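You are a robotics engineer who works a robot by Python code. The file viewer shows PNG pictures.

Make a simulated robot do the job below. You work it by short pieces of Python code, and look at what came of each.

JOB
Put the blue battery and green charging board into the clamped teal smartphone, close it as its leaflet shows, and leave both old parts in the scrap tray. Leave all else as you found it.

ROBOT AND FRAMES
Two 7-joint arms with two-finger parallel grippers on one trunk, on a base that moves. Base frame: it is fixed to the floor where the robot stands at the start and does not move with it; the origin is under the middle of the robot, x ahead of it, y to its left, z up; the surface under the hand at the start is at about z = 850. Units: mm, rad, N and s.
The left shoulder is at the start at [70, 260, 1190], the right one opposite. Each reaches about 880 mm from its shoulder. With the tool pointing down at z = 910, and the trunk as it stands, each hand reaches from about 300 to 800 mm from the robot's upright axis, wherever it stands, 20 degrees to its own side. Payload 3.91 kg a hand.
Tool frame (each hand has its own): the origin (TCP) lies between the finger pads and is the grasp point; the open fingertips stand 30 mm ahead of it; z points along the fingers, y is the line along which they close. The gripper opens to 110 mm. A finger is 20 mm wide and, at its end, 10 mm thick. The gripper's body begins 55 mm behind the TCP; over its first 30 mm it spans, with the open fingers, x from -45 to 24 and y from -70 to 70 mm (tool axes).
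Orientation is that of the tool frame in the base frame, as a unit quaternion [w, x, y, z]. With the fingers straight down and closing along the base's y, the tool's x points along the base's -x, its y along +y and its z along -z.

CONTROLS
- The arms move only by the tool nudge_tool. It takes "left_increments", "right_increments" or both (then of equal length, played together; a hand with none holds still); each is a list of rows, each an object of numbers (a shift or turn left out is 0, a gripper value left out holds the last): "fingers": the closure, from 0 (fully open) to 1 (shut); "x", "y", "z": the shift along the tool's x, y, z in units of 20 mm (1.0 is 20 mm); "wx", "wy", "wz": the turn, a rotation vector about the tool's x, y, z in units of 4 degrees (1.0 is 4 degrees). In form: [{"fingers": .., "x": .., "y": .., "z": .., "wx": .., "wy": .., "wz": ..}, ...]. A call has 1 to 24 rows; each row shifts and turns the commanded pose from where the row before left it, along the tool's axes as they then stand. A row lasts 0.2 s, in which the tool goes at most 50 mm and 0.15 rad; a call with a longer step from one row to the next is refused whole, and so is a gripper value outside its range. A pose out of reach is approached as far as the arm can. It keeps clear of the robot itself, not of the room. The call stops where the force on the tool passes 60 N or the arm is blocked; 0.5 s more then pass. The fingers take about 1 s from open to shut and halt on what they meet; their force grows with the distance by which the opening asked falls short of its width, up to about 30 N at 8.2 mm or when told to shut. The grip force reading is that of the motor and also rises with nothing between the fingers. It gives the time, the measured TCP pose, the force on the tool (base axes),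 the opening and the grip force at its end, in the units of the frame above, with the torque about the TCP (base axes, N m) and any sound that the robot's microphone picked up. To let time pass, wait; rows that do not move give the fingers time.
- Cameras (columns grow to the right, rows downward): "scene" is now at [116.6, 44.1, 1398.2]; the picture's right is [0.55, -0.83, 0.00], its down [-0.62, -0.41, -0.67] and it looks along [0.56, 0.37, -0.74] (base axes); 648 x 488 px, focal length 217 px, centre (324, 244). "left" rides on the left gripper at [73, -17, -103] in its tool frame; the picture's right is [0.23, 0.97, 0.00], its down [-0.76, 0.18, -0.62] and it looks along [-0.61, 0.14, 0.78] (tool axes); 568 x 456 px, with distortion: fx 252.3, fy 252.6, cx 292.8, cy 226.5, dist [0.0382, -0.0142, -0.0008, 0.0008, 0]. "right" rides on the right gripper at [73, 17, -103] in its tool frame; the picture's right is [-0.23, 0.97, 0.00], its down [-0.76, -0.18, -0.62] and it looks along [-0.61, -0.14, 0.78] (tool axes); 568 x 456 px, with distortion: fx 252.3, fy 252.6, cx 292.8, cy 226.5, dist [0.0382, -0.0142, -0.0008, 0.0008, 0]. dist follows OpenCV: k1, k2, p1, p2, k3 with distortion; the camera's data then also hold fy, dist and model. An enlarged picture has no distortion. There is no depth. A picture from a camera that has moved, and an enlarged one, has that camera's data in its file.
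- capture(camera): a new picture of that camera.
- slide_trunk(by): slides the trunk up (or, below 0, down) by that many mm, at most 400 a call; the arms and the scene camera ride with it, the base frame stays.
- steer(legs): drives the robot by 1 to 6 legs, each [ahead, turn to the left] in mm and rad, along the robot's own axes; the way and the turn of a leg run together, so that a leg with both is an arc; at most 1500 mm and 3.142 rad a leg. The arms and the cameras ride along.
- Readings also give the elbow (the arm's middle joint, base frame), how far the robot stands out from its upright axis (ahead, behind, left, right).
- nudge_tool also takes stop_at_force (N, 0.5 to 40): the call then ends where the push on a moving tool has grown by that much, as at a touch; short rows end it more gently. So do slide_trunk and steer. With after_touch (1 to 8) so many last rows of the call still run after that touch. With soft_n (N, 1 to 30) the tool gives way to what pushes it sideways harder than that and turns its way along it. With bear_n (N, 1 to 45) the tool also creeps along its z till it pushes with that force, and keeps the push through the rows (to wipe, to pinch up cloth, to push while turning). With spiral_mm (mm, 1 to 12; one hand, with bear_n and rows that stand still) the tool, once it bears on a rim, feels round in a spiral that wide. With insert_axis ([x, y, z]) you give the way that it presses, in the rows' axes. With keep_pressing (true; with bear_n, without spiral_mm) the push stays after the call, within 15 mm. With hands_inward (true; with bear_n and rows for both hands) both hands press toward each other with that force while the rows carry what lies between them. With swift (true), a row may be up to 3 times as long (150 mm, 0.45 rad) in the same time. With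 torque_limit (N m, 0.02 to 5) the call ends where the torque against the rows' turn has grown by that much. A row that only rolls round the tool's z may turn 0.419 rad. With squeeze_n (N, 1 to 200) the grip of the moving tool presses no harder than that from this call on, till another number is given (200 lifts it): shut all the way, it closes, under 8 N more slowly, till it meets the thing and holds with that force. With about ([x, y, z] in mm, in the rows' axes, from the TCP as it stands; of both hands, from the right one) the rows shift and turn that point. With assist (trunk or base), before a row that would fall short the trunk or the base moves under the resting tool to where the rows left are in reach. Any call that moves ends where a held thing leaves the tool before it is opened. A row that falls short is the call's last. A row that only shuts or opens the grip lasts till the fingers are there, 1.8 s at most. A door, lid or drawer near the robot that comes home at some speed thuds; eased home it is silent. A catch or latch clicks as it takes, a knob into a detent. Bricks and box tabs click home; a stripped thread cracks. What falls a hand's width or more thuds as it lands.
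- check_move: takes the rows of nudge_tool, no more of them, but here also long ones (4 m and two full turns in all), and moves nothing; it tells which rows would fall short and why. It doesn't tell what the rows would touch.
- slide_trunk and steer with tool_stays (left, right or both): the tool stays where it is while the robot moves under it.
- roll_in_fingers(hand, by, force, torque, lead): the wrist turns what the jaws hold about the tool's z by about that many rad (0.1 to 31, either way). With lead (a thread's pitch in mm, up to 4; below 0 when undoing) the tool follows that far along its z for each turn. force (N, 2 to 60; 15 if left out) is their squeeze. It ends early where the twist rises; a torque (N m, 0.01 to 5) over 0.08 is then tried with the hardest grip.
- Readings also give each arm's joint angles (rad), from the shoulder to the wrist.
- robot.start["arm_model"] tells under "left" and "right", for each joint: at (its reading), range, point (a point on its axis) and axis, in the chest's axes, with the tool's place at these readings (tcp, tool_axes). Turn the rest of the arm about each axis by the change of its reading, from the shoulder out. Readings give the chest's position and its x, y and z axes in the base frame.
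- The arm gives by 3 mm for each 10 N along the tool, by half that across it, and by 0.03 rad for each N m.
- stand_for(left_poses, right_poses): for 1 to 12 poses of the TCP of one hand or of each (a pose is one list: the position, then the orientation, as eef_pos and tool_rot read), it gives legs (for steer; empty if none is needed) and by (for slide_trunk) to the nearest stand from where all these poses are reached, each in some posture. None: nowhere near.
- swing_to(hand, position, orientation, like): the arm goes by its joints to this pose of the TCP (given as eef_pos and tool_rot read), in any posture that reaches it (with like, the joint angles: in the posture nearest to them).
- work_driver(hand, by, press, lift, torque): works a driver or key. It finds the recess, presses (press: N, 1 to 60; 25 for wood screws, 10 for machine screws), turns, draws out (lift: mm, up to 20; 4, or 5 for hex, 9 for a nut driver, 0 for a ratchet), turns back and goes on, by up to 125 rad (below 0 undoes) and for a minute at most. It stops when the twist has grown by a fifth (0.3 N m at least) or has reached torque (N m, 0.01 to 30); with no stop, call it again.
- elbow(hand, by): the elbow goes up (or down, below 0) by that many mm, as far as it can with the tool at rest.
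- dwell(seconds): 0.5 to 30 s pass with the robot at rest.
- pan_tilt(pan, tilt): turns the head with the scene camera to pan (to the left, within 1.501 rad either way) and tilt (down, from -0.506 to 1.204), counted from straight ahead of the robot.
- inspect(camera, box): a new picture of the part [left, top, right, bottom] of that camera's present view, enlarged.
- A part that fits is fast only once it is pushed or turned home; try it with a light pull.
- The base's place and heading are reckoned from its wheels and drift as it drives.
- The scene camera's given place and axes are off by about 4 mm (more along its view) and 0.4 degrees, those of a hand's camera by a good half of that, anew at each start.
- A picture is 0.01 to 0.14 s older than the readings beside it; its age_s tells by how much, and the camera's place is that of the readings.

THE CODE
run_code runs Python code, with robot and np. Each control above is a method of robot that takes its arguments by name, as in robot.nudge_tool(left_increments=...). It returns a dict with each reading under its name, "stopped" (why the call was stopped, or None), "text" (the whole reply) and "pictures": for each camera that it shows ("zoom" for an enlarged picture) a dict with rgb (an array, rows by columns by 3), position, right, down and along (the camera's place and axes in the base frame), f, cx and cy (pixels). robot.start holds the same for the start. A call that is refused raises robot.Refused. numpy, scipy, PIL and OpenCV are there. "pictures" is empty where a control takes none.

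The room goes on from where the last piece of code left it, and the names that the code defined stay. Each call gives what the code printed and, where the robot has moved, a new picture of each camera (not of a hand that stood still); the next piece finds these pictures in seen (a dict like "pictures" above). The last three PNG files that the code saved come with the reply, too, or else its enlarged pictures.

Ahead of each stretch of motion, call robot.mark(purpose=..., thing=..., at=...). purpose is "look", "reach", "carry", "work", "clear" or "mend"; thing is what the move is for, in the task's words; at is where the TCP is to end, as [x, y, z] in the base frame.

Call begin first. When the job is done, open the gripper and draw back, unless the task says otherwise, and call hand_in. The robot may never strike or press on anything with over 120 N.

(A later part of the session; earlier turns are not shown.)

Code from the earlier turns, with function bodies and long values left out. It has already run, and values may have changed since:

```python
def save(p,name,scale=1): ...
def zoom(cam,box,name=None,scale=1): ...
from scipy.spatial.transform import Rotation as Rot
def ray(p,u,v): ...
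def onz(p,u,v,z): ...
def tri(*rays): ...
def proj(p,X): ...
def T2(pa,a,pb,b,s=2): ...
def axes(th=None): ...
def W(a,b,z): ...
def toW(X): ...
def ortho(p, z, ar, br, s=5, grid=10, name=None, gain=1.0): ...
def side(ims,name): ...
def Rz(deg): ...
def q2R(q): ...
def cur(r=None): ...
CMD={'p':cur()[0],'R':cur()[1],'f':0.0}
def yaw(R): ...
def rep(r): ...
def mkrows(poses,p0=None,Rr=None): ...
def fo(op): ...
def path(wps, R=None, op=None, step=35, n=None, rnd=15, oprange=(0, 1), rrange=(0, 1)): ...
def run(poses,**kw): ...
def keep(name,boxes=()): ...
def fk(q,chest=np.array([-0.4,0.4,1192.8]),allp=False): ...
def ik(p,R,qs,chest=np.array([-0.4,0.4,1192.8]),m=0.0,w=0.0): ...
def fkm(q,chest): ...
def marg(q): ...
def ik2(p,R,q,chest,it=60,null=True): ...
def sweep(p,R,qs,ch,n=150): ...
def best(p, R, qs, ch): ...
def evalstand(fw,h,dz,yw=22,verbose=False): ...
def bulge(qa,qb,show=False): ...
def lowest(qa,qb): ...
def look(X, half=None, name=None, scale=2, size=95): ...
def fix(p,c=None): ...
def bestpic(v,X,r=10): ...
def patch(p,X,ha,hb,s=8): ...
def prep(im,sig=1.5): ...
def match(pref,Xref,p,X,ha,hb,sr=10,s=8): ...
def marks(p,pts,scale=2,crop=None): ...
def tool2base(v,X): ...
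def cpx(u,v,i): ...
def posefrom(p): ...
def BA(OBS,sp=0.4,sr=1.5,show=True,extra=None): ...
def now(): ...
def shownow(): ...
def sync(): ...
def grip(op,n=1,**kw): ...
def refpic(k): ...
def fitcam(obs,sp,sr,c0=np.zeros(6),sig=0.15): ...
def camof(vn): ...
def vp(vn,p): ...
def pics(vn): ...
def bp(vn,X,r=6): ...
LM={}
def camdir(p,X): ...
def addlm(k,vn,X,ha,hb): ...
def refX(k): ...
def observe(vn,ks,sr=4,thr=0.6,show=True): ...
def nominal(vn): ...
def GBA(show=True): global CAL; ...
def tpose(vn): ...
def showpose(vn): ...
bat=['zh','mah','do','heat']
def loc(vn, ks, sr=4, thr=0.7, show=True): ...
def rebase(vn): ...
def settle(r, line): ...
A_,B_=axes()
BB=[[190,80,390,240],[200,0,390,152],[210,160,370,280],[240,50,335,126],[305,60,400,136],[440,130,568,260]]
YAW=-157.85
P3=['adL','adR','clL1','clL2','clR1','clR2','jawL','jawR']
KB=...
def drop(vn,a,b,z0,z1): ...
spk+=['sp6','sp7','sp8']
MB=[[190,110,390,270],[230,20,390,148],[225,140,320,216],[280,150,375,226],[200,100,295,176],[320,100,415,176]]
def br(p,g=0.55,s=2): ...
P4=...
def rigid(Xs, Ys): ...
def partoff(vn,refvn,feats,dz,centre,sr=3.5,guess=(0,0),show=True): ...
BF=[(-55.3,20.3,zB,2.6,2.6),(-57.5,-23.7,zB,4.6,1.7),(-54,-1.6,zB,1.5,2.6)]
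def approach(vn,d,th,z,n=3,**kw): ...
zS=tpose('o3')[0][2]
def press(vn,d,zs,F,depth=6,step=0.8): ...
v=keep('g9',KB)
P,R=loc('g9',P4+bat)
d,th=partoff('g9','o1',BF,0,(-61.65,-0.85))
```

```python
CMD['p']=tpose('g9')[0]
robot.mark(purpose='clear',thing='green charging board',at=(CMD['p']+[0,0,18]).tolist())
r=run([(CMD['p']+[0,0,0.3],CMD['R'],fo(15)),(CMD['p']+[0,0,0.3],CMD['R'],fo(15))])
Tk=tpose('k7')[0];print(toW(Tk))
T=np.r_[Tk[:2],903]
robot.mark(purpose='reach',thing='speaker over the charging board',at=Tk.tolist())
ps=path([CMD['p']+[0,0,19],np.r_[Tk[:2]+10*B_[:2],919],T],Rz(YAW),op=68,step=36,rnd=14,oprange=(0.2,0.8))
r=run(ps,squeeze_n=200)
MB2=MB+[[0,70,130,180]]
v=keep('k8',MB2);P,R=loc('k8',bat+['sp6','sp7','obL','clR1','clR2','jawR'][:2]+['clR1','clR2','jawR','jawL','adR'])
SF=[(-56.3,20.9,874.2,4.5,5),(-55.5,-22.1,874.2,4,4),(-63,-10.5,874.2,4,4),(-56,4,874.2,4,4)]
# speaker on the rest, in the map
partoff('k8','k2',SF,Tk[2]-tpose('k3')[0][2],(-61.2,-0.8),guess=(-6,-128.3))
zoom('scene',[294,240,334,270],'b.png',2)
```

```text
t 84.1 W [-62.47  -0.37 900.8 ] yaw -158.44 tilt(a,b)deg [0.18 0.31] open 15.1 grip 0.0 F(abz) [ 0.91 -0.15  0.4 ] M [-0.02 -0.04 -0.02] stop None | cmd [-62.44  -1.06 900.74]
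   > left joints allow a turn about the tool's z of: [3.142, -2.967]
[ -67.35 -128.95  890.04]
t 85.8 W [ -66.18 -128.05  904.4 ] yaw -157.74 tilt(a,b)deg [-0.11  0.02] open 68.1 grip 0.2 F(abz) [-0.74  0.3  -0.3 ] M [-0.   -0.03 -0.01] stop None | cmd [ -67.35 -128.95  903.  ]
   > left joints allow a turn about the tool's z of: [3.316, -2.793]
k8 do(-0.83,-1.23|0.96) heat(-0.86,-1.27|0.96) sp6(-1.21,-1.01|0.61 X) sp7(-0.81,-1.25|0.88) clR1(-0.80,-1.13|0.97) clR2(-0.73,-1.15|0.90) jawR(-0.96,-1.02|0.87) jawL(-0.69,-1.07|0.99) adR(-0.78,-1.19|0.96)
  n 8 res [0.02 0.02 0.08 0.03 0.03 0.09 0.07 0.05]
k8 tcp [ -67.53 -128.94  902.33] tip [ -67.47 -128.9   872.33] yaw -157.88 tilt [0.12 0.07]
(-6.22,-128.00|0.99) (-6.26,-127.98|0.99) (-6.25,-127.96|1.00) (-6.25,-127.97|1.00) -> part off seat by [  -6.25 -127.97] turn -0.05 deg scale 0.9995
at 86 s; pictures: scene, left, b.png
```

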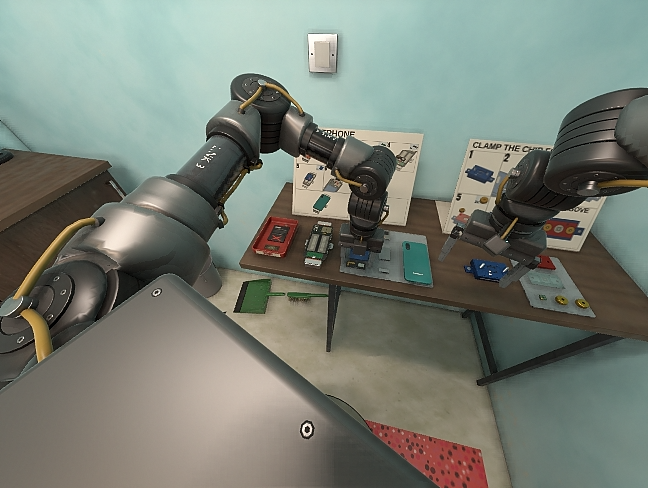

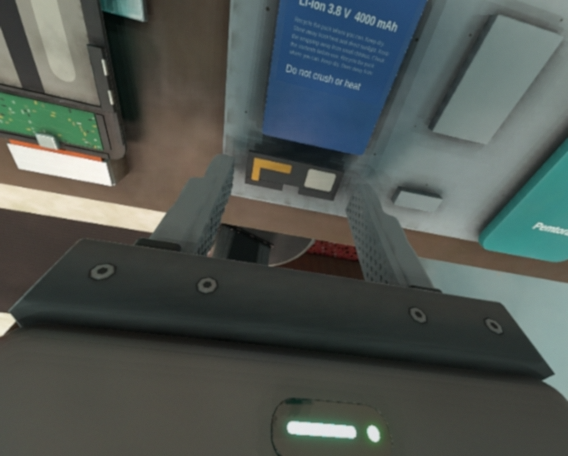

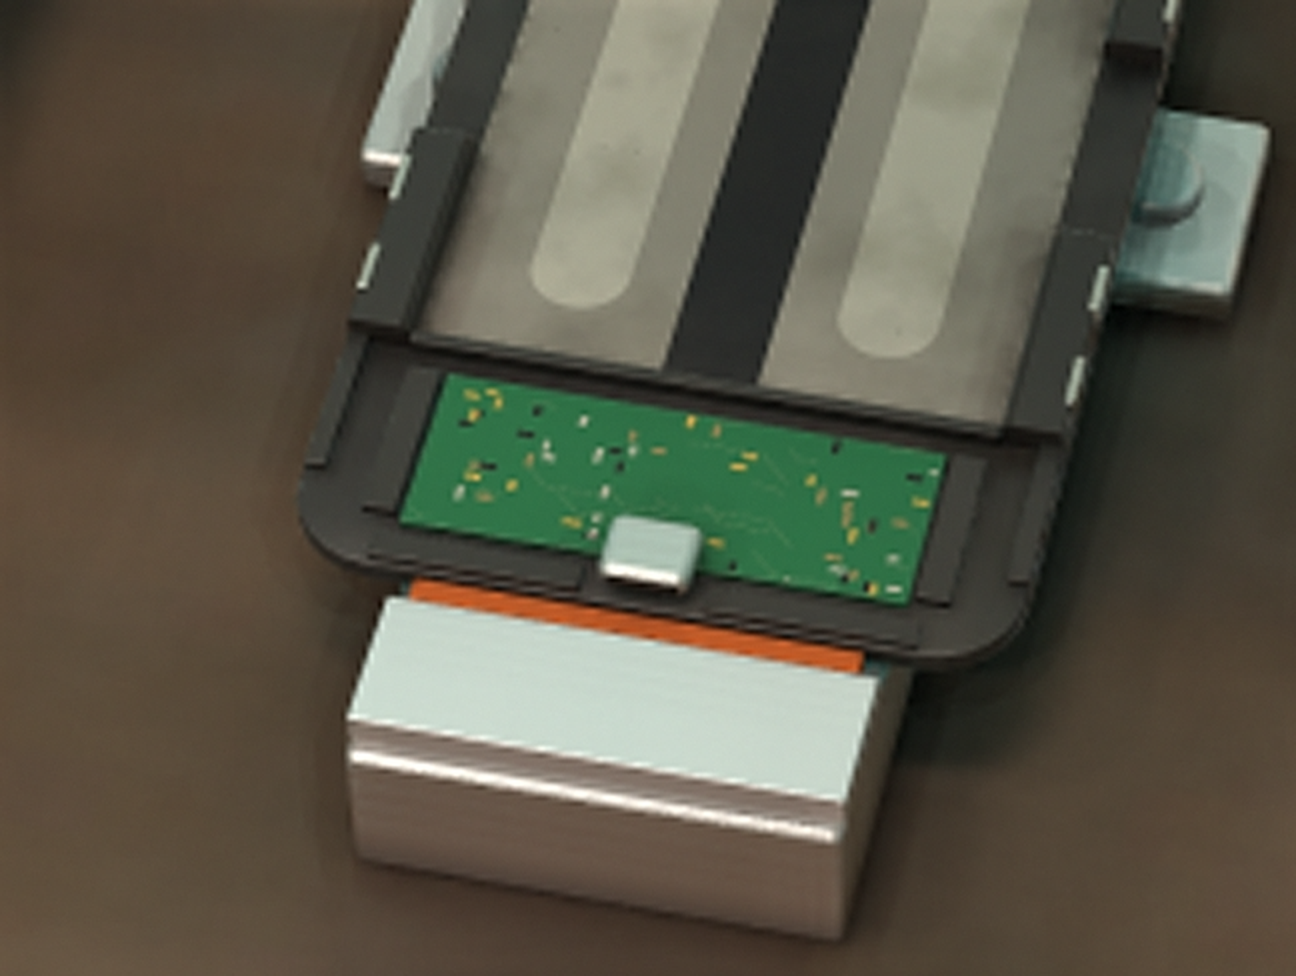

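```python
CMD['p']=tpose('k8')[0]
T=W(-67.6,-128.9,890.4)
ps=[(np.r_[T[:2],z],CMD['R'],f) for z,f in ((898,fo(64)),(893.5,None),(T[2],None))]
r=run(ps,stop_at_force=3);settle(r,ps[-1])
KL=bat+['sp7','clR1','clR2','jawR','jawL','adR']
v=keep('k9',MB2);P,R=loc('k9',KL)
CMD['p']=P;T=W(-67.6,-128.9,890.8)
ps=([(T,CMD['R'],None)] if np.linalg.norm(P-T)>0.45 else [])
ps+=[(T if ps else P,CMD['R'],1.0)]
r=run(ps)
v=keep('k10',MB2);P,R=loc('k10',KL)
partoff('k10','k2',SF,Tk[2]-tpose('k3')[0][2],(-61.2,-0.8),guess=(-6,-128.3))
save(v['z'][0],'a.png',1)
```

```text
t 86.8 W [ -67.57 -127.49  892.6 ] yaw -157.74 tilt(a,b)deg [-0.11  0.02] open 64.2 grip 0.1 F(abz) [ 0.3   1.28 -0.6 ] M [ 0.01 -0.01  0.01] stop None | cmd [ -67.6 -128.9  890.4]
   > left joints allow a turn about the tool's z of: [3.316, -2.793]
k9 do(-0.60,-0.58|0.95) heat(-0.57,-0.47|0.95) sp7(-0.42,-0.67|0.91) clR1(-0.57,-1.03|0.96) clR2(-0.59,-1.04|0.91) jawR(-0.52,-1.02|0.85) adR(-0.60,-1.18|0.96)
  n 7 res [0.02 0.02 0.04 0.01 0.02 0.08 0.06]
k9 tcp [ -67.36 -128.39  891.06] tip [ -67.34 -128.37  861.06] yaw -157.91 tilt [0.04 0.04]
t 88.0 W [ -67.83 -127.6   892.5 ] yaw -157.74 tilt(a,b)deg [-0.11  0.02] open 57.3 grip 29.4 F(abz) [-0.65  0.8   0.6 ] M [-0.02 -0.   -0.01] stop None | cmd [ -67.6 -128.9  890.8]
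   > left joints allow a turn about the tool's z of: [3.316, -2.793]
k10 do(-0.58,-0.55|0.95) heat(-0.55,-0.44|0.94) sp7(-0.37,-0.63|0.93) clR1(-0.52,-1.03|0.96) clR2(-0.55,-1.04|0.90) jawR(-0.47,-1.02|0.87) adR(-0.57,-1.17|0.96)
  n 7 res [0.02 0.02 0.05 0.   0.03 0.08 0.05]
k10 tcp [ -67.64 -128.48  890.94] tip [ -67.63 -128.47  860.94] yaw -157.92 tilt [0.02 0.01]
(-6.74,-127.63|0.99) (-6.73,-127.64|0.99) (-6.75,-127.62|0.99) (-6.73,-127.74|0.98) -> part off seat by [  -6.74 -127.66] turn -0.02 deg scale 0.9997
at 88 s; pictures: scene, left, a.png
```

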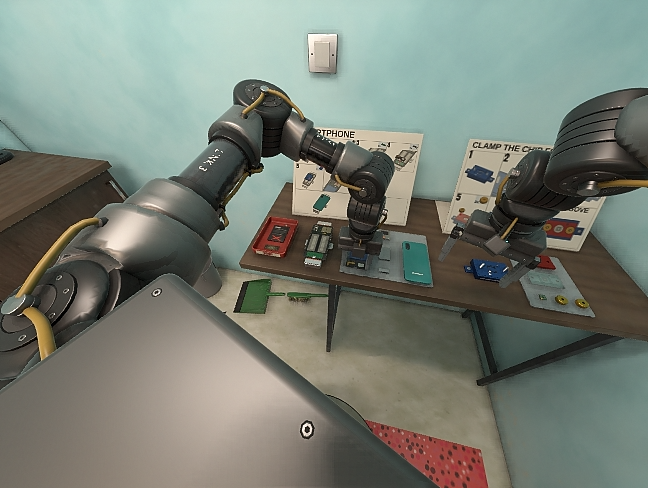

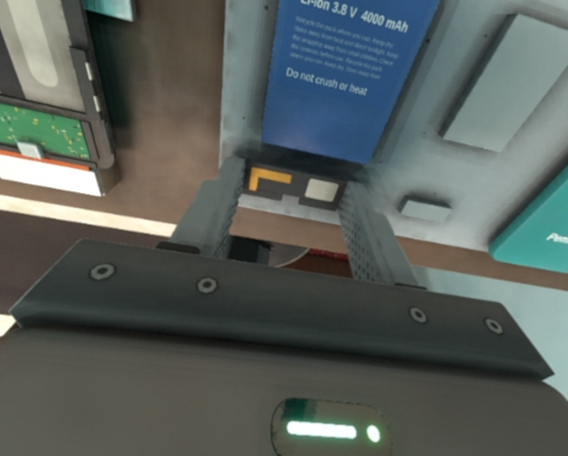

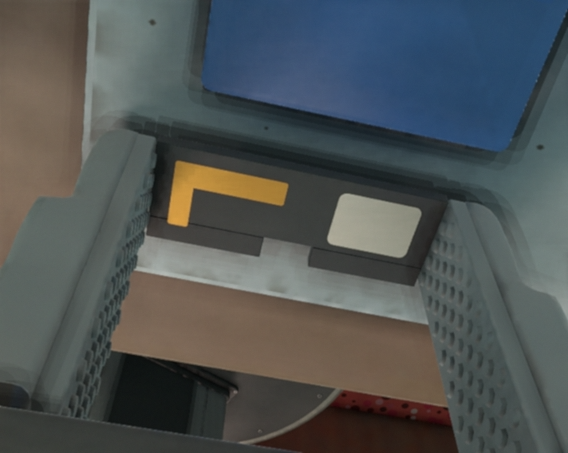

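```python
zS=tpose('k3')[0][2]+(P[2]-Tk[2]);print(zS)
CMD['p']=P;T=P+6.74*A_+127.66*B_;T[2]=910
robot.mark(purpose='carry',thing='speaker over the charging board',at=np.r_[T[:2],zS].tolist())
ps=path([np.r_[P[:2],917],np.r_[(T-8*B_)[:2],917],T],step=36,rnd=14)
r=run(ps)
v=keep('k11',KB);P,R=loc('k11',P3+bat)
d,th=partoff('k11','k2',SF,P[2]-zS,(-61.2,-0.8))
r=approach('k11',d,th if abs(th)>0.25 else 0,zS+4.0,stop_at_force=3)
v=keep('k12',KB);P,R=loc('k12',P3+bat)
d,th=partoff('k12','k2',SF,P[2]-zS,(-61.2,-0.8))
save(v['z'][0],'a.png',2)
```

```text
901.7167779846518
t 89.7 W [-60.32  -3.83 910.9 ] yaw -157.74 tilt(a,b)deg [-0.14  0.49] open 57.3 grip 29.9 F(abz) [ 0.74 -0.3  -0.1 ] M [ 0.02  0.01 -0.02] stop None | cmd [-60.9   -0.82 910.  ]
   > left joints allow a turn about the tool's z of: [3.142, -2.793]
k11 adL(-0.15,-0.30|0.95) adR(-0.12,-0.09|0.95) clL1(-0.12,-0.41|0.98) clL2(-0.16,-0.40|0.99) clR1(-0.11,0.03|0.99) clR2(-0.18,0.04|0.99) jawL(0.35,-0.32|0.98) jawR(0.29,0.02|1.00) do(-0.40,0.53|0.97) heat(-0.40,0.68|0.97)
  n 10 res [0.03 0.01 0.05 0.03 0.03 0.02 0.04 0.02 0.02 0.01]
k11 tcp [-61.13  -3.71 909.33] tip [-61.16  -3.53 879.33] yaw -157.89 tilt [-0.06  0.35]
(-0.32,-2.67|0.98) (-0.16,-2.64|0.99) (-0.22,-2.68|0.99) (-0.24,-2.70|0.87) -> part off seat by [-0.24 -2.68] turn 0.19 deg scale 0.9994
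t 90.7 W [-60.89   0.61 906.8 ] yaw -157.74 tilt(a,b)deg [-0.03  0.47] open 57.3 grip 30.0 F(abz) [-0.96  0.28 -0.2 ] M [ 0.    0.01 -0.02] stop None | cmd [-60.89  -1.03 905.72]
   > left joints allow a turn about the tool's z of: [3.142, -2.793]
k12 adL(0.44,-0.92|0.98) adR(0.42,-0.76|0.99) clL1(0.49,-1.00|0.99) clL2(0.41,-1.02|0.99) clR1(0.41,-0.68|0.99) clR2(0.38,-0.67|0.99) jawL(0.71,-0.93|0.99) jawR(0.70,-0.69|0.99) do(0.16,-0.32|0.97) heat(0.15,-0.22|0.98)
  n 10 res [0.   0.01 0.02 0.01 0.02 0.02 0.02 0.03 0.03 0.02]
k12 tcp [-61.49   0.45 906.23] tip [-61.53   0.61 876.23] yaw -157.87 tilt [-0.06  0.31]
(-0.69,1.47|0.98) (-0.54,1.49|1.00) (-0.59,1.46|1.00) (-0.62,1.33|0.98) -> part off seat by [-0.61  1.43] turn 0.18 deg scale 0.9988
at 91 s; pictures: scene, left, a.png
```

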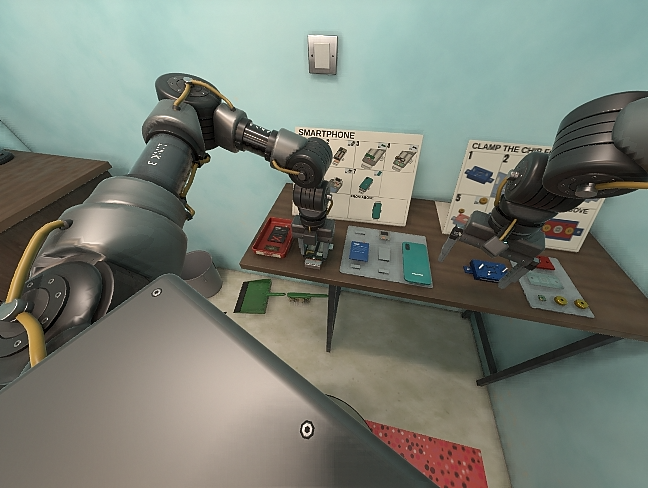

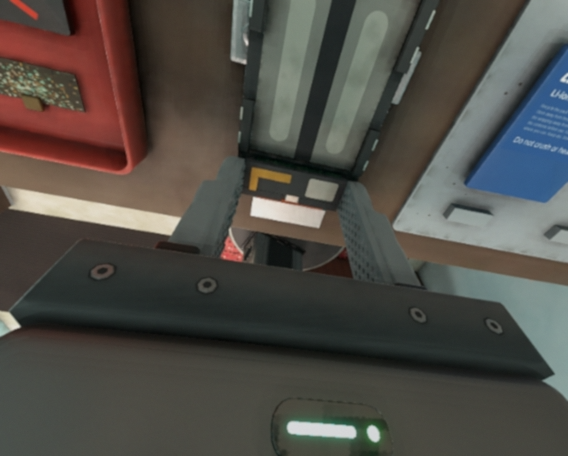

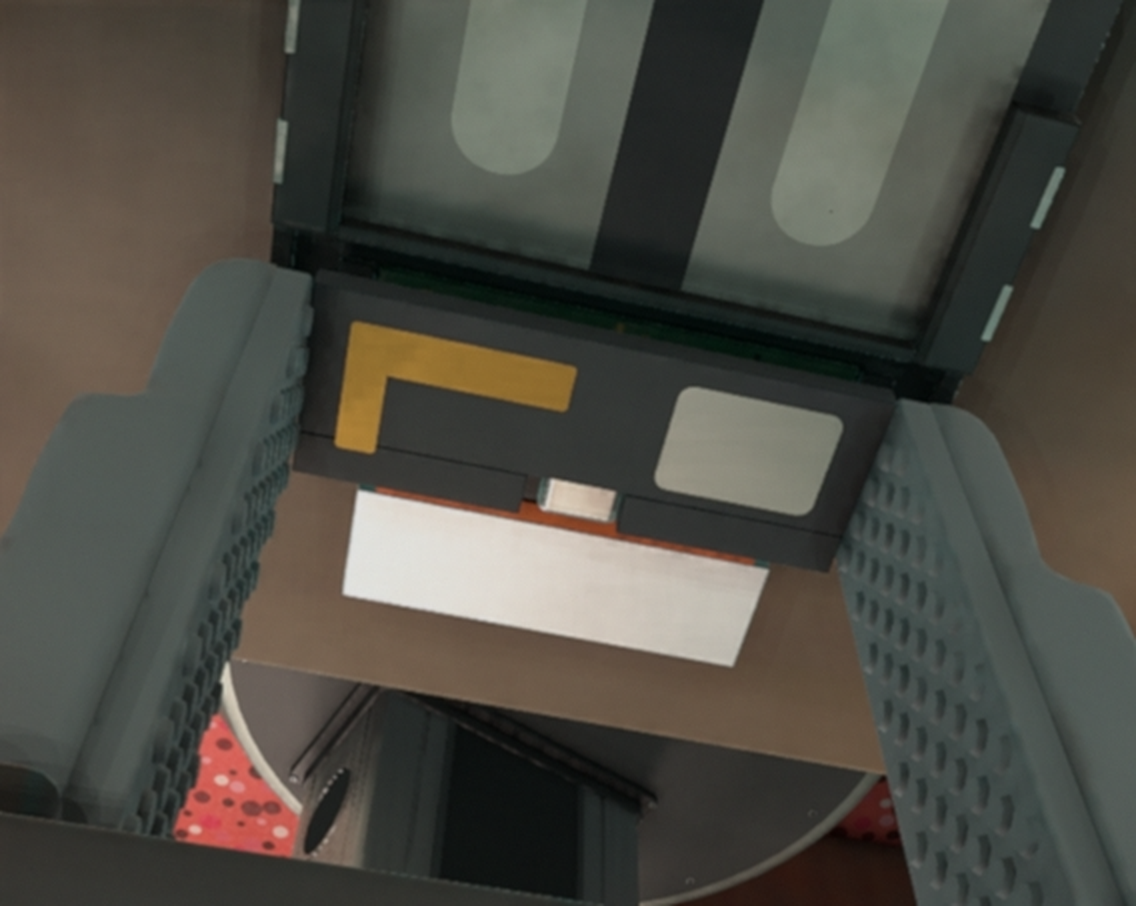

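```python
r=approach('k12',d,0,zS+2.9,n=2,stop_at_force=3)
v=keep('k13',KB);P,R=loc('k13',P3+bat)
d,th=partoff('k13','k2',SF,P[2]-zS,(-61.2,-0.8))
```

```text
t 91.6 W [-59.67  -0.64 905.8 ] yaw -157.74 tilt(a,b)deg [-0.03  0.47] open 57.3 grip 30.5 F(abz) [0.35 0.07 0.5 ] M [-0.01  0.    0.02] stop None | cmd [-60.88  -0.98 904.62]
   > left joints allow a turn about the tool's z of: [3.142, -2.793]
k13 adL(-0.40,0.63|0.99) adR(-0.46,0.67|0.99) clL1(-0.40,0.62|0.99) clL2(-0.37,0.61|0.99) clR1(-0.49,0.68|0.99) clR2(-0.50,0.68|0.99) jawL(-0.27,0.68|0.99) jawR(-0.31,0.78|0.99) do(-0.68,0.67|0.96) heat(-0.71,0.68|0.97)
  n 10 res [0.   0.01 0.04 0.03 0.01 0.01 0.02 0.04 0.03 0.02]
k13 tcp [-60.41  -0.85 904.1 ] tip [-60.41  -0.68 874.1 ] yaw -157.86 tilt [-0.    0.32]
(0.43,0.19|0.98) (0.59,0.21|0.99) (0.53,0.18|0.99) (0.51,0.15|0.88) -> part off seat by [0.51 0.17] turn 0.20 deg scale 0.9994
at 92 s; pictures: scene, 568_zoom.png, 569_zoom.png, 570_zoom.png
```

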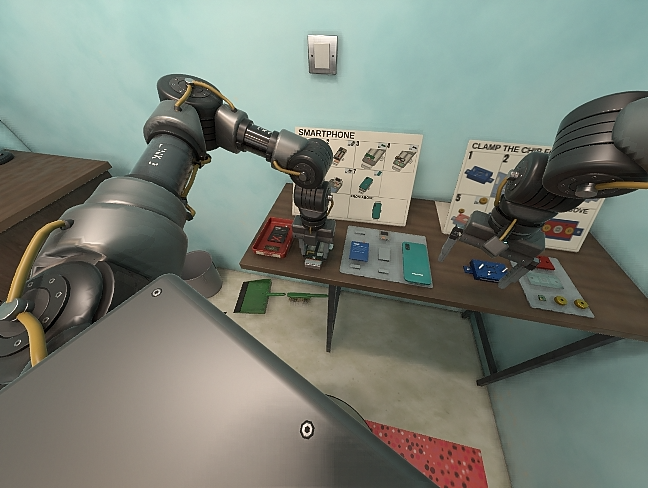

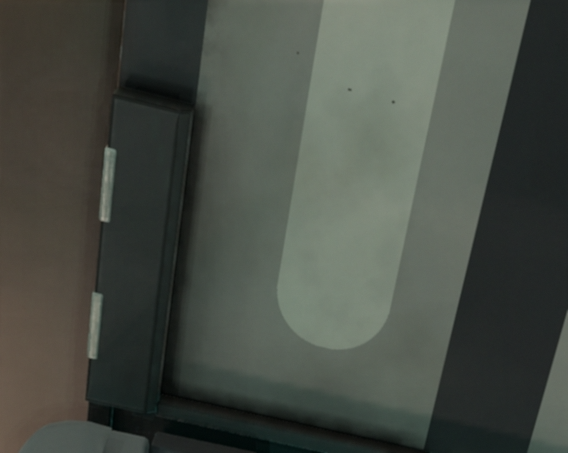

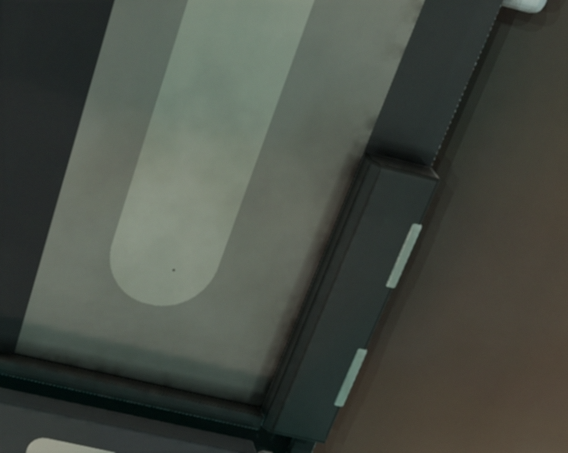

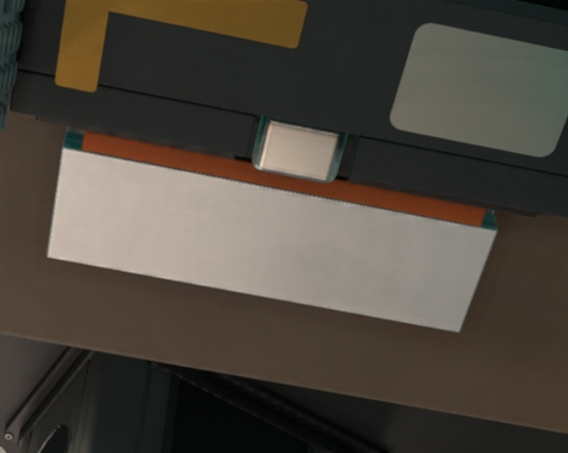

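```python
robot.mark(purpose='work',thing='speaker over the charging board',at=np.r_[CMD['p'][:2],zS].tolist())
r=press('k13',d*0.85,zS,12,depth=7,step=0.9)
v=keep('k14',KB);P,R=loc('k14',P3+bat)
d,th=partoff('k14','k2',SF,0,(-61.2,-0.8))
save(v['z'][0],'a.png',2);zoom('scene',[294,240,334,270],'b.png',2)
```

```text
t 94.2 W [-59.74  -0.29 901.9 ] yaw -157.85 tilt(a,b)deg [ 0.11 -0.02] open 57.3 grip 30.3 F(abz) [0.43 0.26 0.4 ] M [-0.06  0.02  0.  ] stop stopped in row 10 (left hand): the force on the tool changed by as much as was asked; the commanded pose now lies on the row's line, as far along as the tool got | cmd [-59.74  -0.29 901.9 ]
   > left joints allow a turn about the tool's z of: [3.142, -2.793]
   > heard: snap
   > stopped in row 10 (left hand): the force on the tool changed by as much as was asked; the commanded pose now lies on the row's line, as far along as the tool got
k14 adL(0.28,-0.26|0.99) adR(0.24,-0.10|0.99) clL1(0.35,-0.35|0.98) clL2(0.27,-0.36|0.99) clR1(0.21,-0.00|1.00) clR2(0.16,-0.01|1.00) jawL(0.57,-0.24|0.99) jawR(0.54,0.04|1.00) do(-0.12,0.38|0.98) heat(-0.15,0.50|0.98)
  n 10 res [0.01 0.01 0.02 0.02 0.02 0.01 0.03 0.02 0.03 0.02]
k14 tcp [-61.05  -0.86 901.53] tip [-60.96  -0.85 871.53] yaw -157.82 tilt [0.17 0.01]
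(-0.01,0.01|0.99) (-0.01,0.01|1.00) (-0.01,0.02|1.00) (0.02,0.01|0.88) -> part off seat by [0.   0.01] turn -0.02 deg scale 0.9998
at 94 s; pictures: scene, a.png, b.png
```

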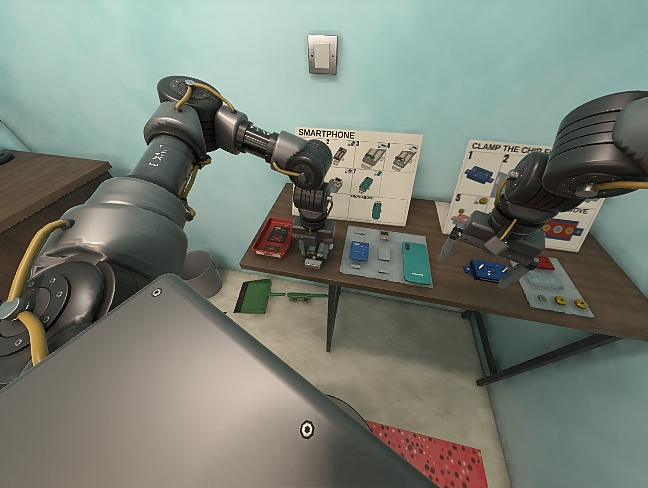

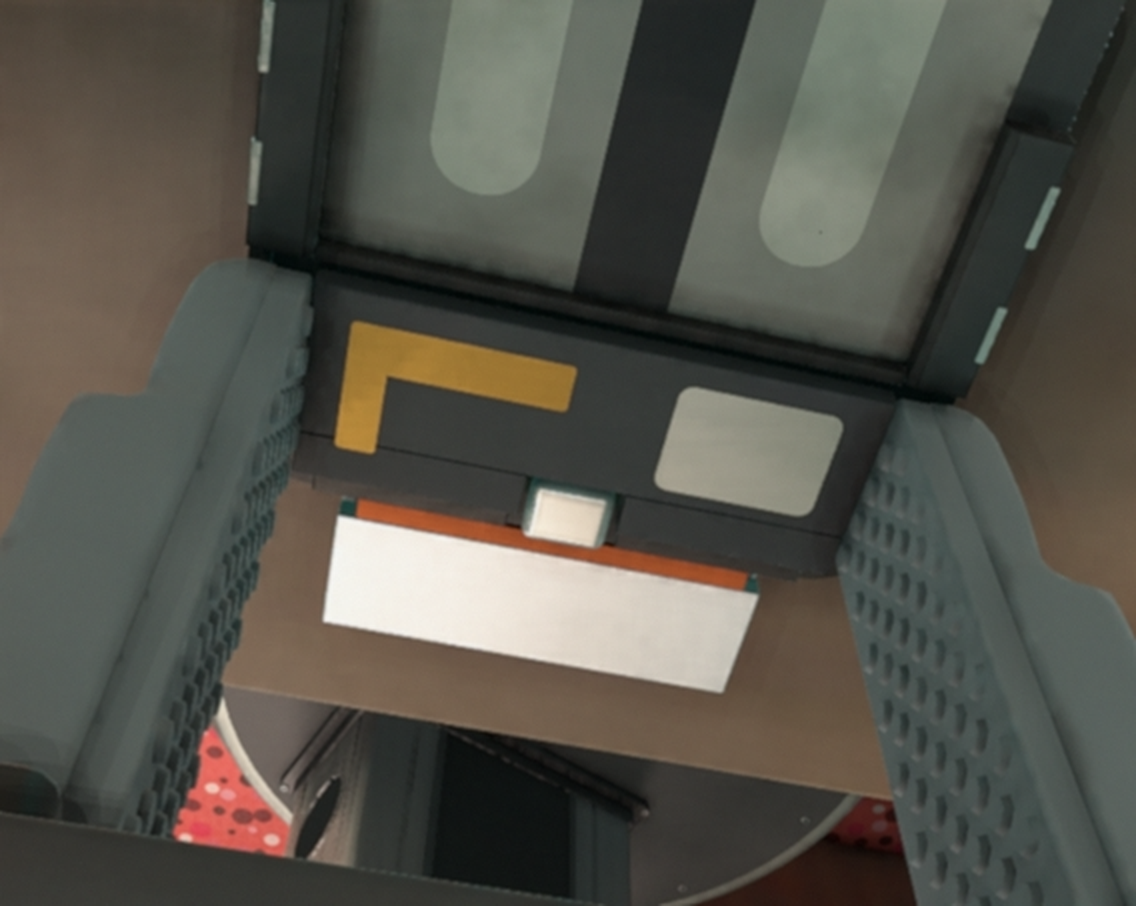

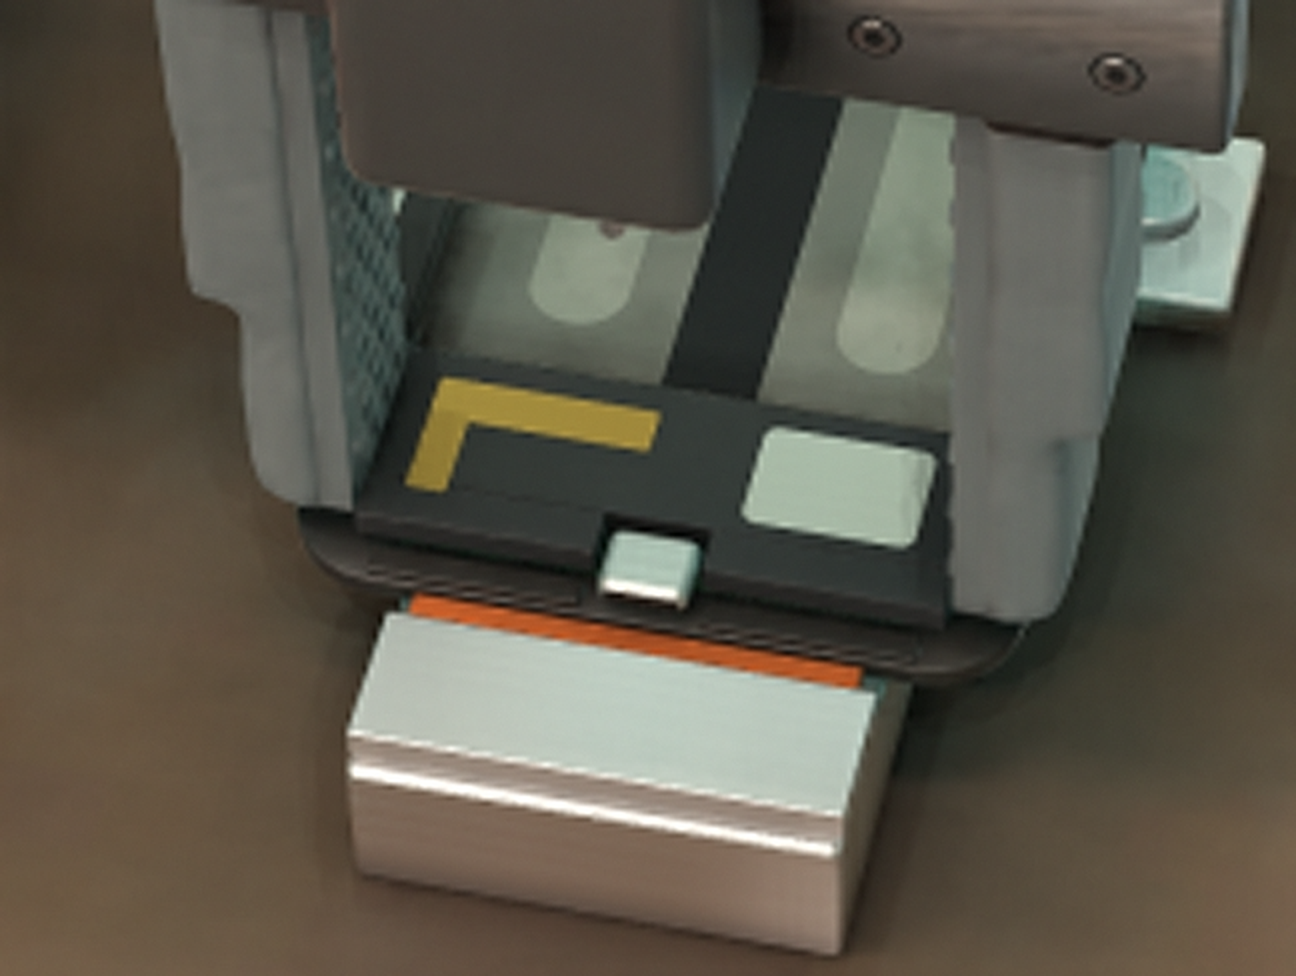

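```python
zo=LM['ozh']['X'][2];dzb=LM['zh']['X'][2]-zo;print(dzb)
TF=[(16.7,11,zo,4.5,11),(8,-13,zo,2.5,10),(-15,12,zo,2.5,9),(-15,-7,zo,2.5,8)]
db,thb=partoff('b1','b2',TF,dzb,(-10,-0.85),sr=6,guess=(2.3,-133.5))
CMD['p']=tpose('k14')[0]
robot.mark(purpose='clear',thing='speaker over the charging board',at=(CMD['p']+[0,0,18]).tolist())
r=grip(66)
TB=W(-10.2+db[0],-0.85+db[1],900.8+dzb)
robot.mark(purpose='reach',thing='blue battery',at=TB.tolist())
ps=path([CMD['p']+[0,0,18],np.r_[(TB+10*B_-4*A_)[:2],919],np.r_[TB[:2],903]],Rz(YAW),op=68,step=36,rnd=14)
r=run(ps)
NB=[[190,80,390,240],[200,0,390,152],[210,160,370,280],[240,50,335,126],[305,60,400,136],[0,60,150,200],[20,150,140,246]]
v=keep('n1',NB);P,R=loc('n1',bat+spk+['clR1','clR2','adR','pcb7','spP'])
save(v['z'][0],'a.png',2)
```

```text
-9.59007851406318
(2.33,-133.37|0.99) (2.56,-133.45|0.98) (2.31,-133.73|0.98) (2.51,-133.73|0.97) -> part off seat by [   2.45 -133.66] turn 0.63 deg scale 1.0000
t 94.9 W [-60.72   0.76 902.8 ] yaw -157.85 tilt(a,b)deg [ 0.11 -0.02] open 66.5 grip 0.0 F(abz) [0.   0.54 0.4 ] M [-0.02  0.01  0.  ] stop None | cmd [-61.05  -0.86 901.53]
   > left joints allow a turn about the tool's z of: [3.142, -2.793]
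t 96.9 W [  -6.3  -132.62  902.7 ] yaw -157.74 tilt(a,b)deg [0.04 0.23] open 67.2 grip 0.1 F(abz) [-1.24 -0.14 -0.4 ] M [-0.04  0.01  0.01] stop None | cmd [  -7.75 -134.51  903.  ]
   > left joints allow a turn about the tool's z of: [3.142, -2.967]
n1 zh(0.55,-0.73|0.99) mah(0.58,-0.66|0.97) do(0.66,-0.70|0.96) heat(0.66,-0.64|0.97) specks(0.62,-0.61|0.51 X) sp2(0.41,-0.69|0.89) sp3(0.50,-0.70|0.97) sp4(0.51,-0.74|1.00) sp5(0.50,-0.66|0.93) sp6(-3.14,-0.68|0.44 X) sp7(0.86,-0.74|0.56 X) sp8(1.00,-0.74|1.00) clR1(0.78,-1.04|0.97) clR2(0.75,-1.00|0.96) adR(0.87,-1.16|0.99) pcb7(0.42,-0.94|0.93) spP(0.94,-1.08|0.99)
  n 14 res [0.02 0.01 0.01 0.02 0.05 0.04 0.02 0.03 0.04 0.05 0.02 0.05 0.07 0.04]
n1 tcp [  -7.84 -133.27  901.27] tip [  -7.86 -133.19  871.27] yaw -157.86 tilt [-0.03  0.16]
at 97 s; pictures: scene, left, a.png
```

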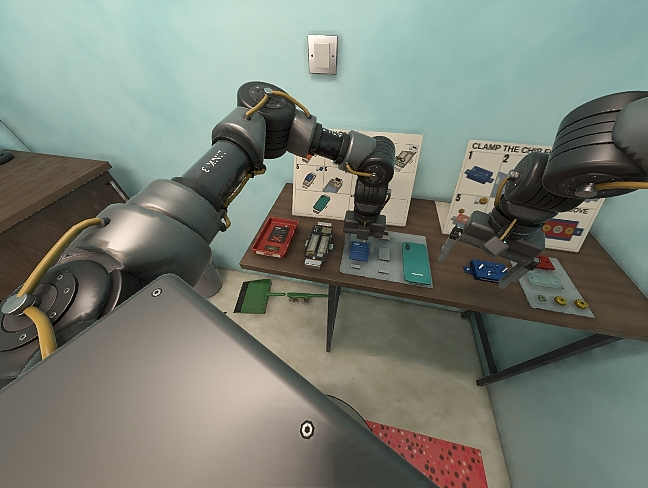

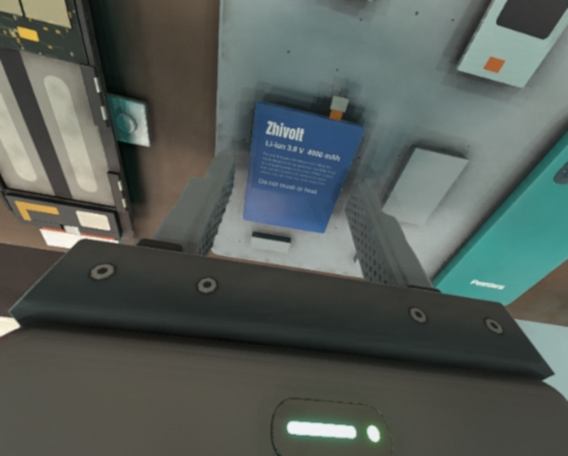

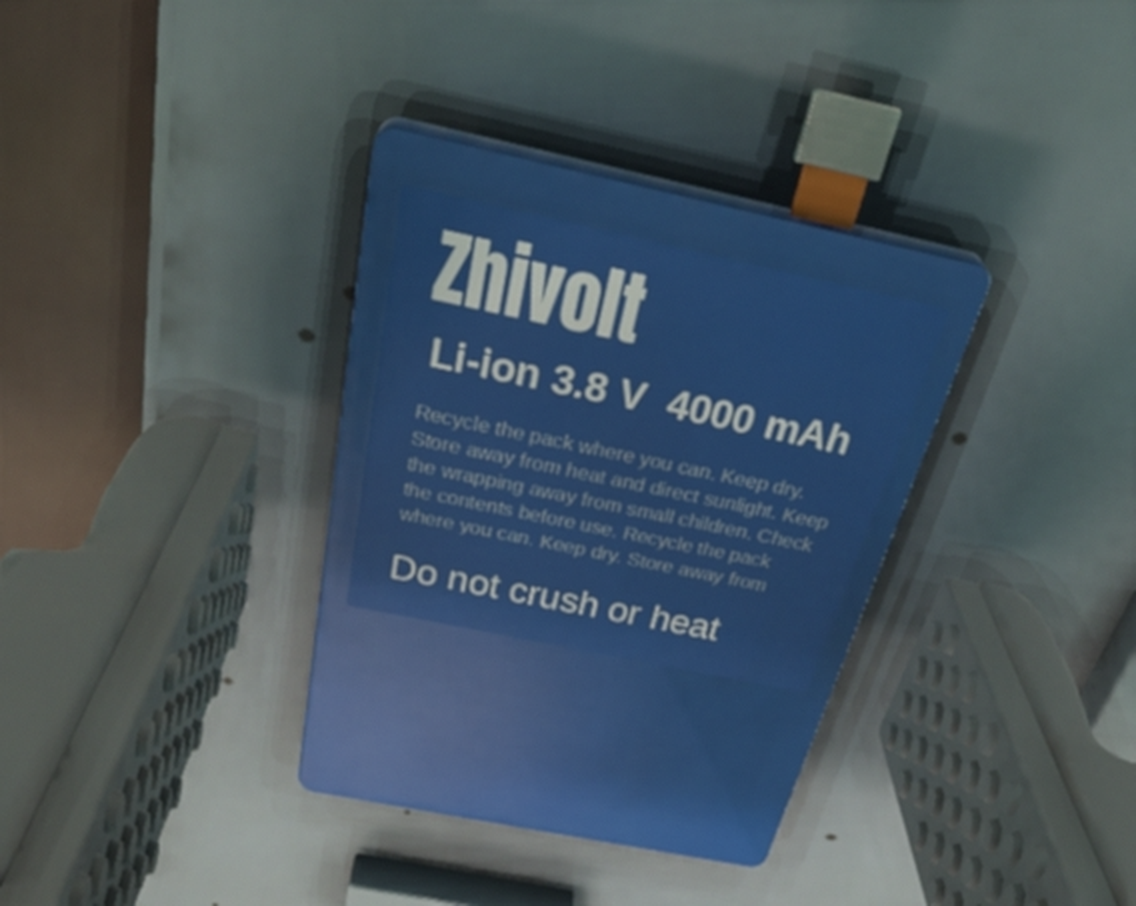

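```python
CMD['p']=0.5*(CMD['p']+P)
ps=[(np.r_[TB[:2],z],CMD['R'],f) for z,f in ((897.5,fo(64)),(893.5,None),(TB[2]-0.2,None))]
r=run(ps,stop_at_force=3);settle(r,ps[-1])
NL=['sp2','sp3','sp4','sp5','clR1','clR2','adR','pcb7','spP']
v=keep('n2',NB);P,R=loc('n2',bat+NL)
CMD['p']=P
ps=([(TB,CMD['R'],None)] if np.linalg.norm(P-TB)>0.6 else [])
ps+=[(TB if ps else P,CMD['R'],1.0)]
r=run(ps,squeeze_n=25)
v=keep('n3',NB);P,R=loc('n3',NL)
db,thb=partoff('n3','b2',TF,dzb,(-10,-0.85),guess=db)
print('tool at seat',toW(P)-np.r_[db,dzb])
```

```text
t 97.8 W [  -5.9  -133.75  892.2 ] yaw -157.74 tilt(a,b)deg [0.02 0.11] open 64.2 grip 0.0 F(abz) [-0.13 -0.06  0.6 ] M [-0.01 -0.01  0.01] stop None | cmd [  -7.75 -134.51  891.01]
   > left joints allow a turn about the tool's z of: [3.142, -2.967]
n2 zh(-1.02,0.73|0.99) mah(-1.07,0.65|0.97) do(-1.18,0.79|0.95) heat(-1.20,0.70|0.95) sp2(-0.84,0.44|0.84) sp3(-0.75,0.59|0.97) sp4(-0.84,0.73|0.99) sp5(-0.75,0.37|0.97) clR1(-1.25,1.18|0.97) clR2(-1.19,1.19|0.95) adR(-1.14,1.17|0.99) pcb7(-0.95,1.18|0.95) spP(-1.23,1.26|1.00)
  n 13 res [0.01 0.01 0.02 0.03 0.07 0.05 0.02 0.03 0.02 0.02 0.05 0.06 0.04]
n2 tcp [  -7.32 -134.55  891.09] tip [  -7.36 -134.49  861.09] yaw -157.85 tilt [-0.07  0.11]
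t 98.7 W [  -6.1  -133.45  892.1 ] yaw -157.74 tilt(a,b)deg [0.04 0.23] open 57.1 grip 23.2 F(abz) [-0.54  0.    0.6 ] M [-0.03 -0.05  0.02] stop None | cmd [  -7.32 -134.55  891.09]
   > left joints allow a turn about the tool's z of: [3.142, -2.967]
n3 sp2(-0.77,0.41|0.81) sp3(-0.68,0.57|0.96) sp4(-0.77,0.71|0.99) sp5(-0.69,0.37|0.95) clR1(-1.18,1.14|0.97) clR2(-1.12,1.15|0.96) adR(-1.07,1.14|0.99) pcb7(-0.88,1.15|0.95) spP(-1.16,1.23|1.00)
  n 9 res [0.07 0.05 0.02 0.03 0.02 0.02 0.05 0.07 0.06]
n3 tcp [  -7.55 -134.28  891.03] tip [  -7.59 -134.22  861.03] yaw -157.84 tilt [-0.07  0.13]
(1.95,-133.10|0.98) (2.15,-133.17|0.99) (1.91,-133.39|0.99) (2.08,-133.40|0.99) -> part off seat by [   2.04 -133.34] turn 0.52 deg scale 1.0005
tool at seat [ -9.59  -0.94 900.62]
at 99 s; pictures: scene, left, 611_zoom.png, 612_zoom.png, 613_zoom.png
```

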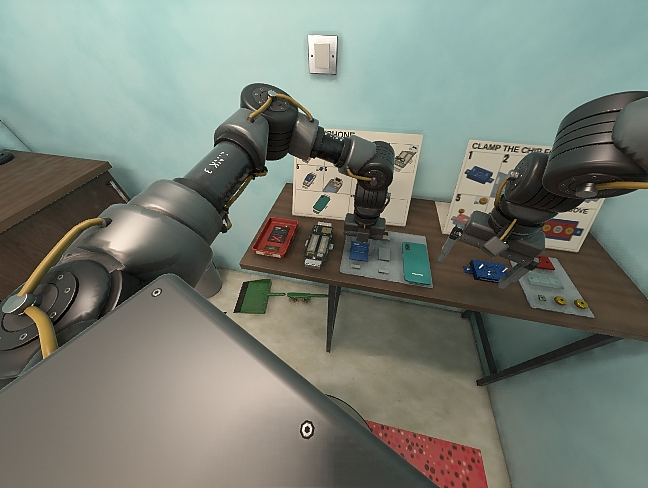

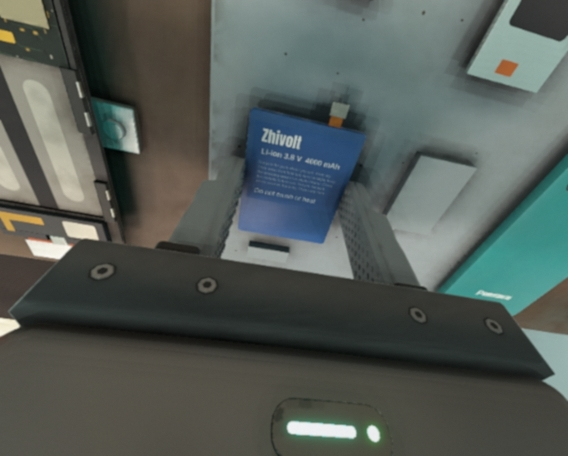

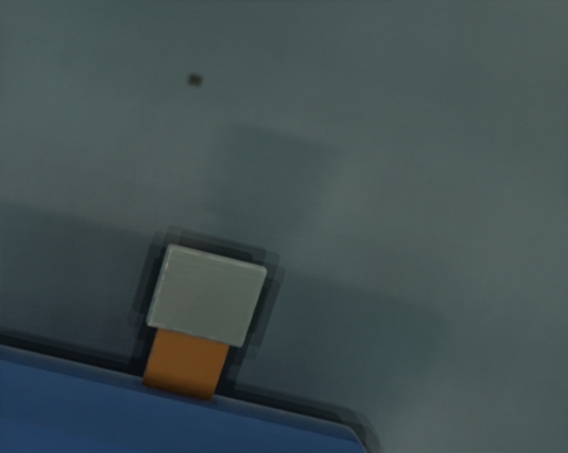

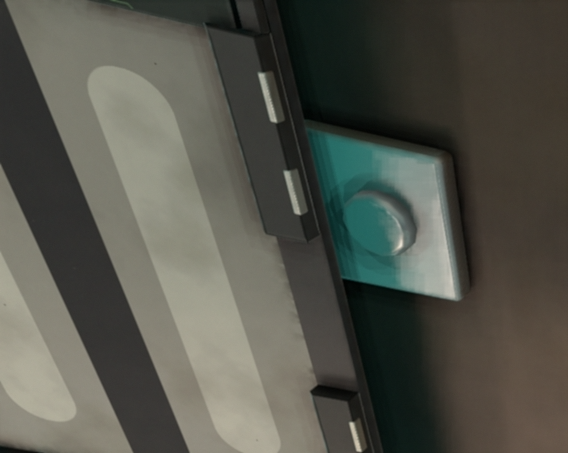

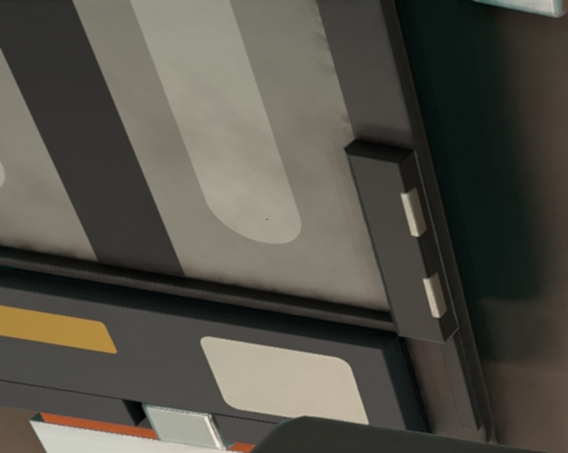

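```python
zS=P[2]-dzb;T=P-db[0]*A_-db[1]*B_;T[2]=911.5;CMD['p']=P
robot.mark(purpose='carry',thing='blue battery',at=np.r_[T[:2],zS].tolist())
Rn=Rot.from_euler('z',-0.45,degrees=True)*CMD['R']
ps=path([np.r_[P[:2],918],np.r_[(T-3*B_)[:2],918],T],Rn,step=32,rnd=14)
ps+=[(T-[0,0,1.5],Rn,None)]
r=run(ps)
BB2=BB[:5]+[[440,60,568,200],[225,200,320,276]]
BL=['pcb4','pcb5','pcb8','cam2','pcb6','sp4','specks','sp6','sp8']
v=keep('n4',BB2);P,R=loc('n4',BL)
d,th=partoff('n4','b2',TF,P[2]-zS,(-10,-0.85))
save(v['z'][0],'a.png',2)
```

```text
t 100.7 W [ -7.43  -0.91 912.  ] yaw -158.21 tilt(a,b)deg [-0.02  0.47] open 57.1 grip 23.1 F(abz) [-0.65  0.26  0.2 ] M [-0.01 -0.02  0.02] stop None | cmd [ -9.59  -0.94 910.  ]
   > left joints allow a turn about the tool's z of: [2.967, -3.142]
n4 pcb4(-0.68,-0.16|0.85) pcb5(-0.73,-0.25|0.99) pcb8(-0.65,-0.30|0.97) cam2(-0.64,-0.22|0.99) pcb6(-0.76,-0.33|0.99) sp4(-0.70,-0.83|0.99) specks(-0.92,-0.80|0.96) sp6(-1.28,-0.89|0.76) sp8(-2.29,-1.74|0.45 X)
  n 8 res [0.02 0.01 0.02 0.02 0.02 0.01 0.01 0.02]
n4 tcp [ -9.66  -1.88 910.02] tip [ -9.63  -1.64 880.02] yaw -158.39 tilt [0.05 0.45]
(-0.03,-0.80|0.99) (-0.00,-0.78|0.99) (-0.06,-0.77|0.98) (-0.01,-0.77|0.99) -> part off seat by [-0.03 -0.78] turn 0.01 deg scale 1.0002
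at 101 s; pictures: scene, left, a.png
```

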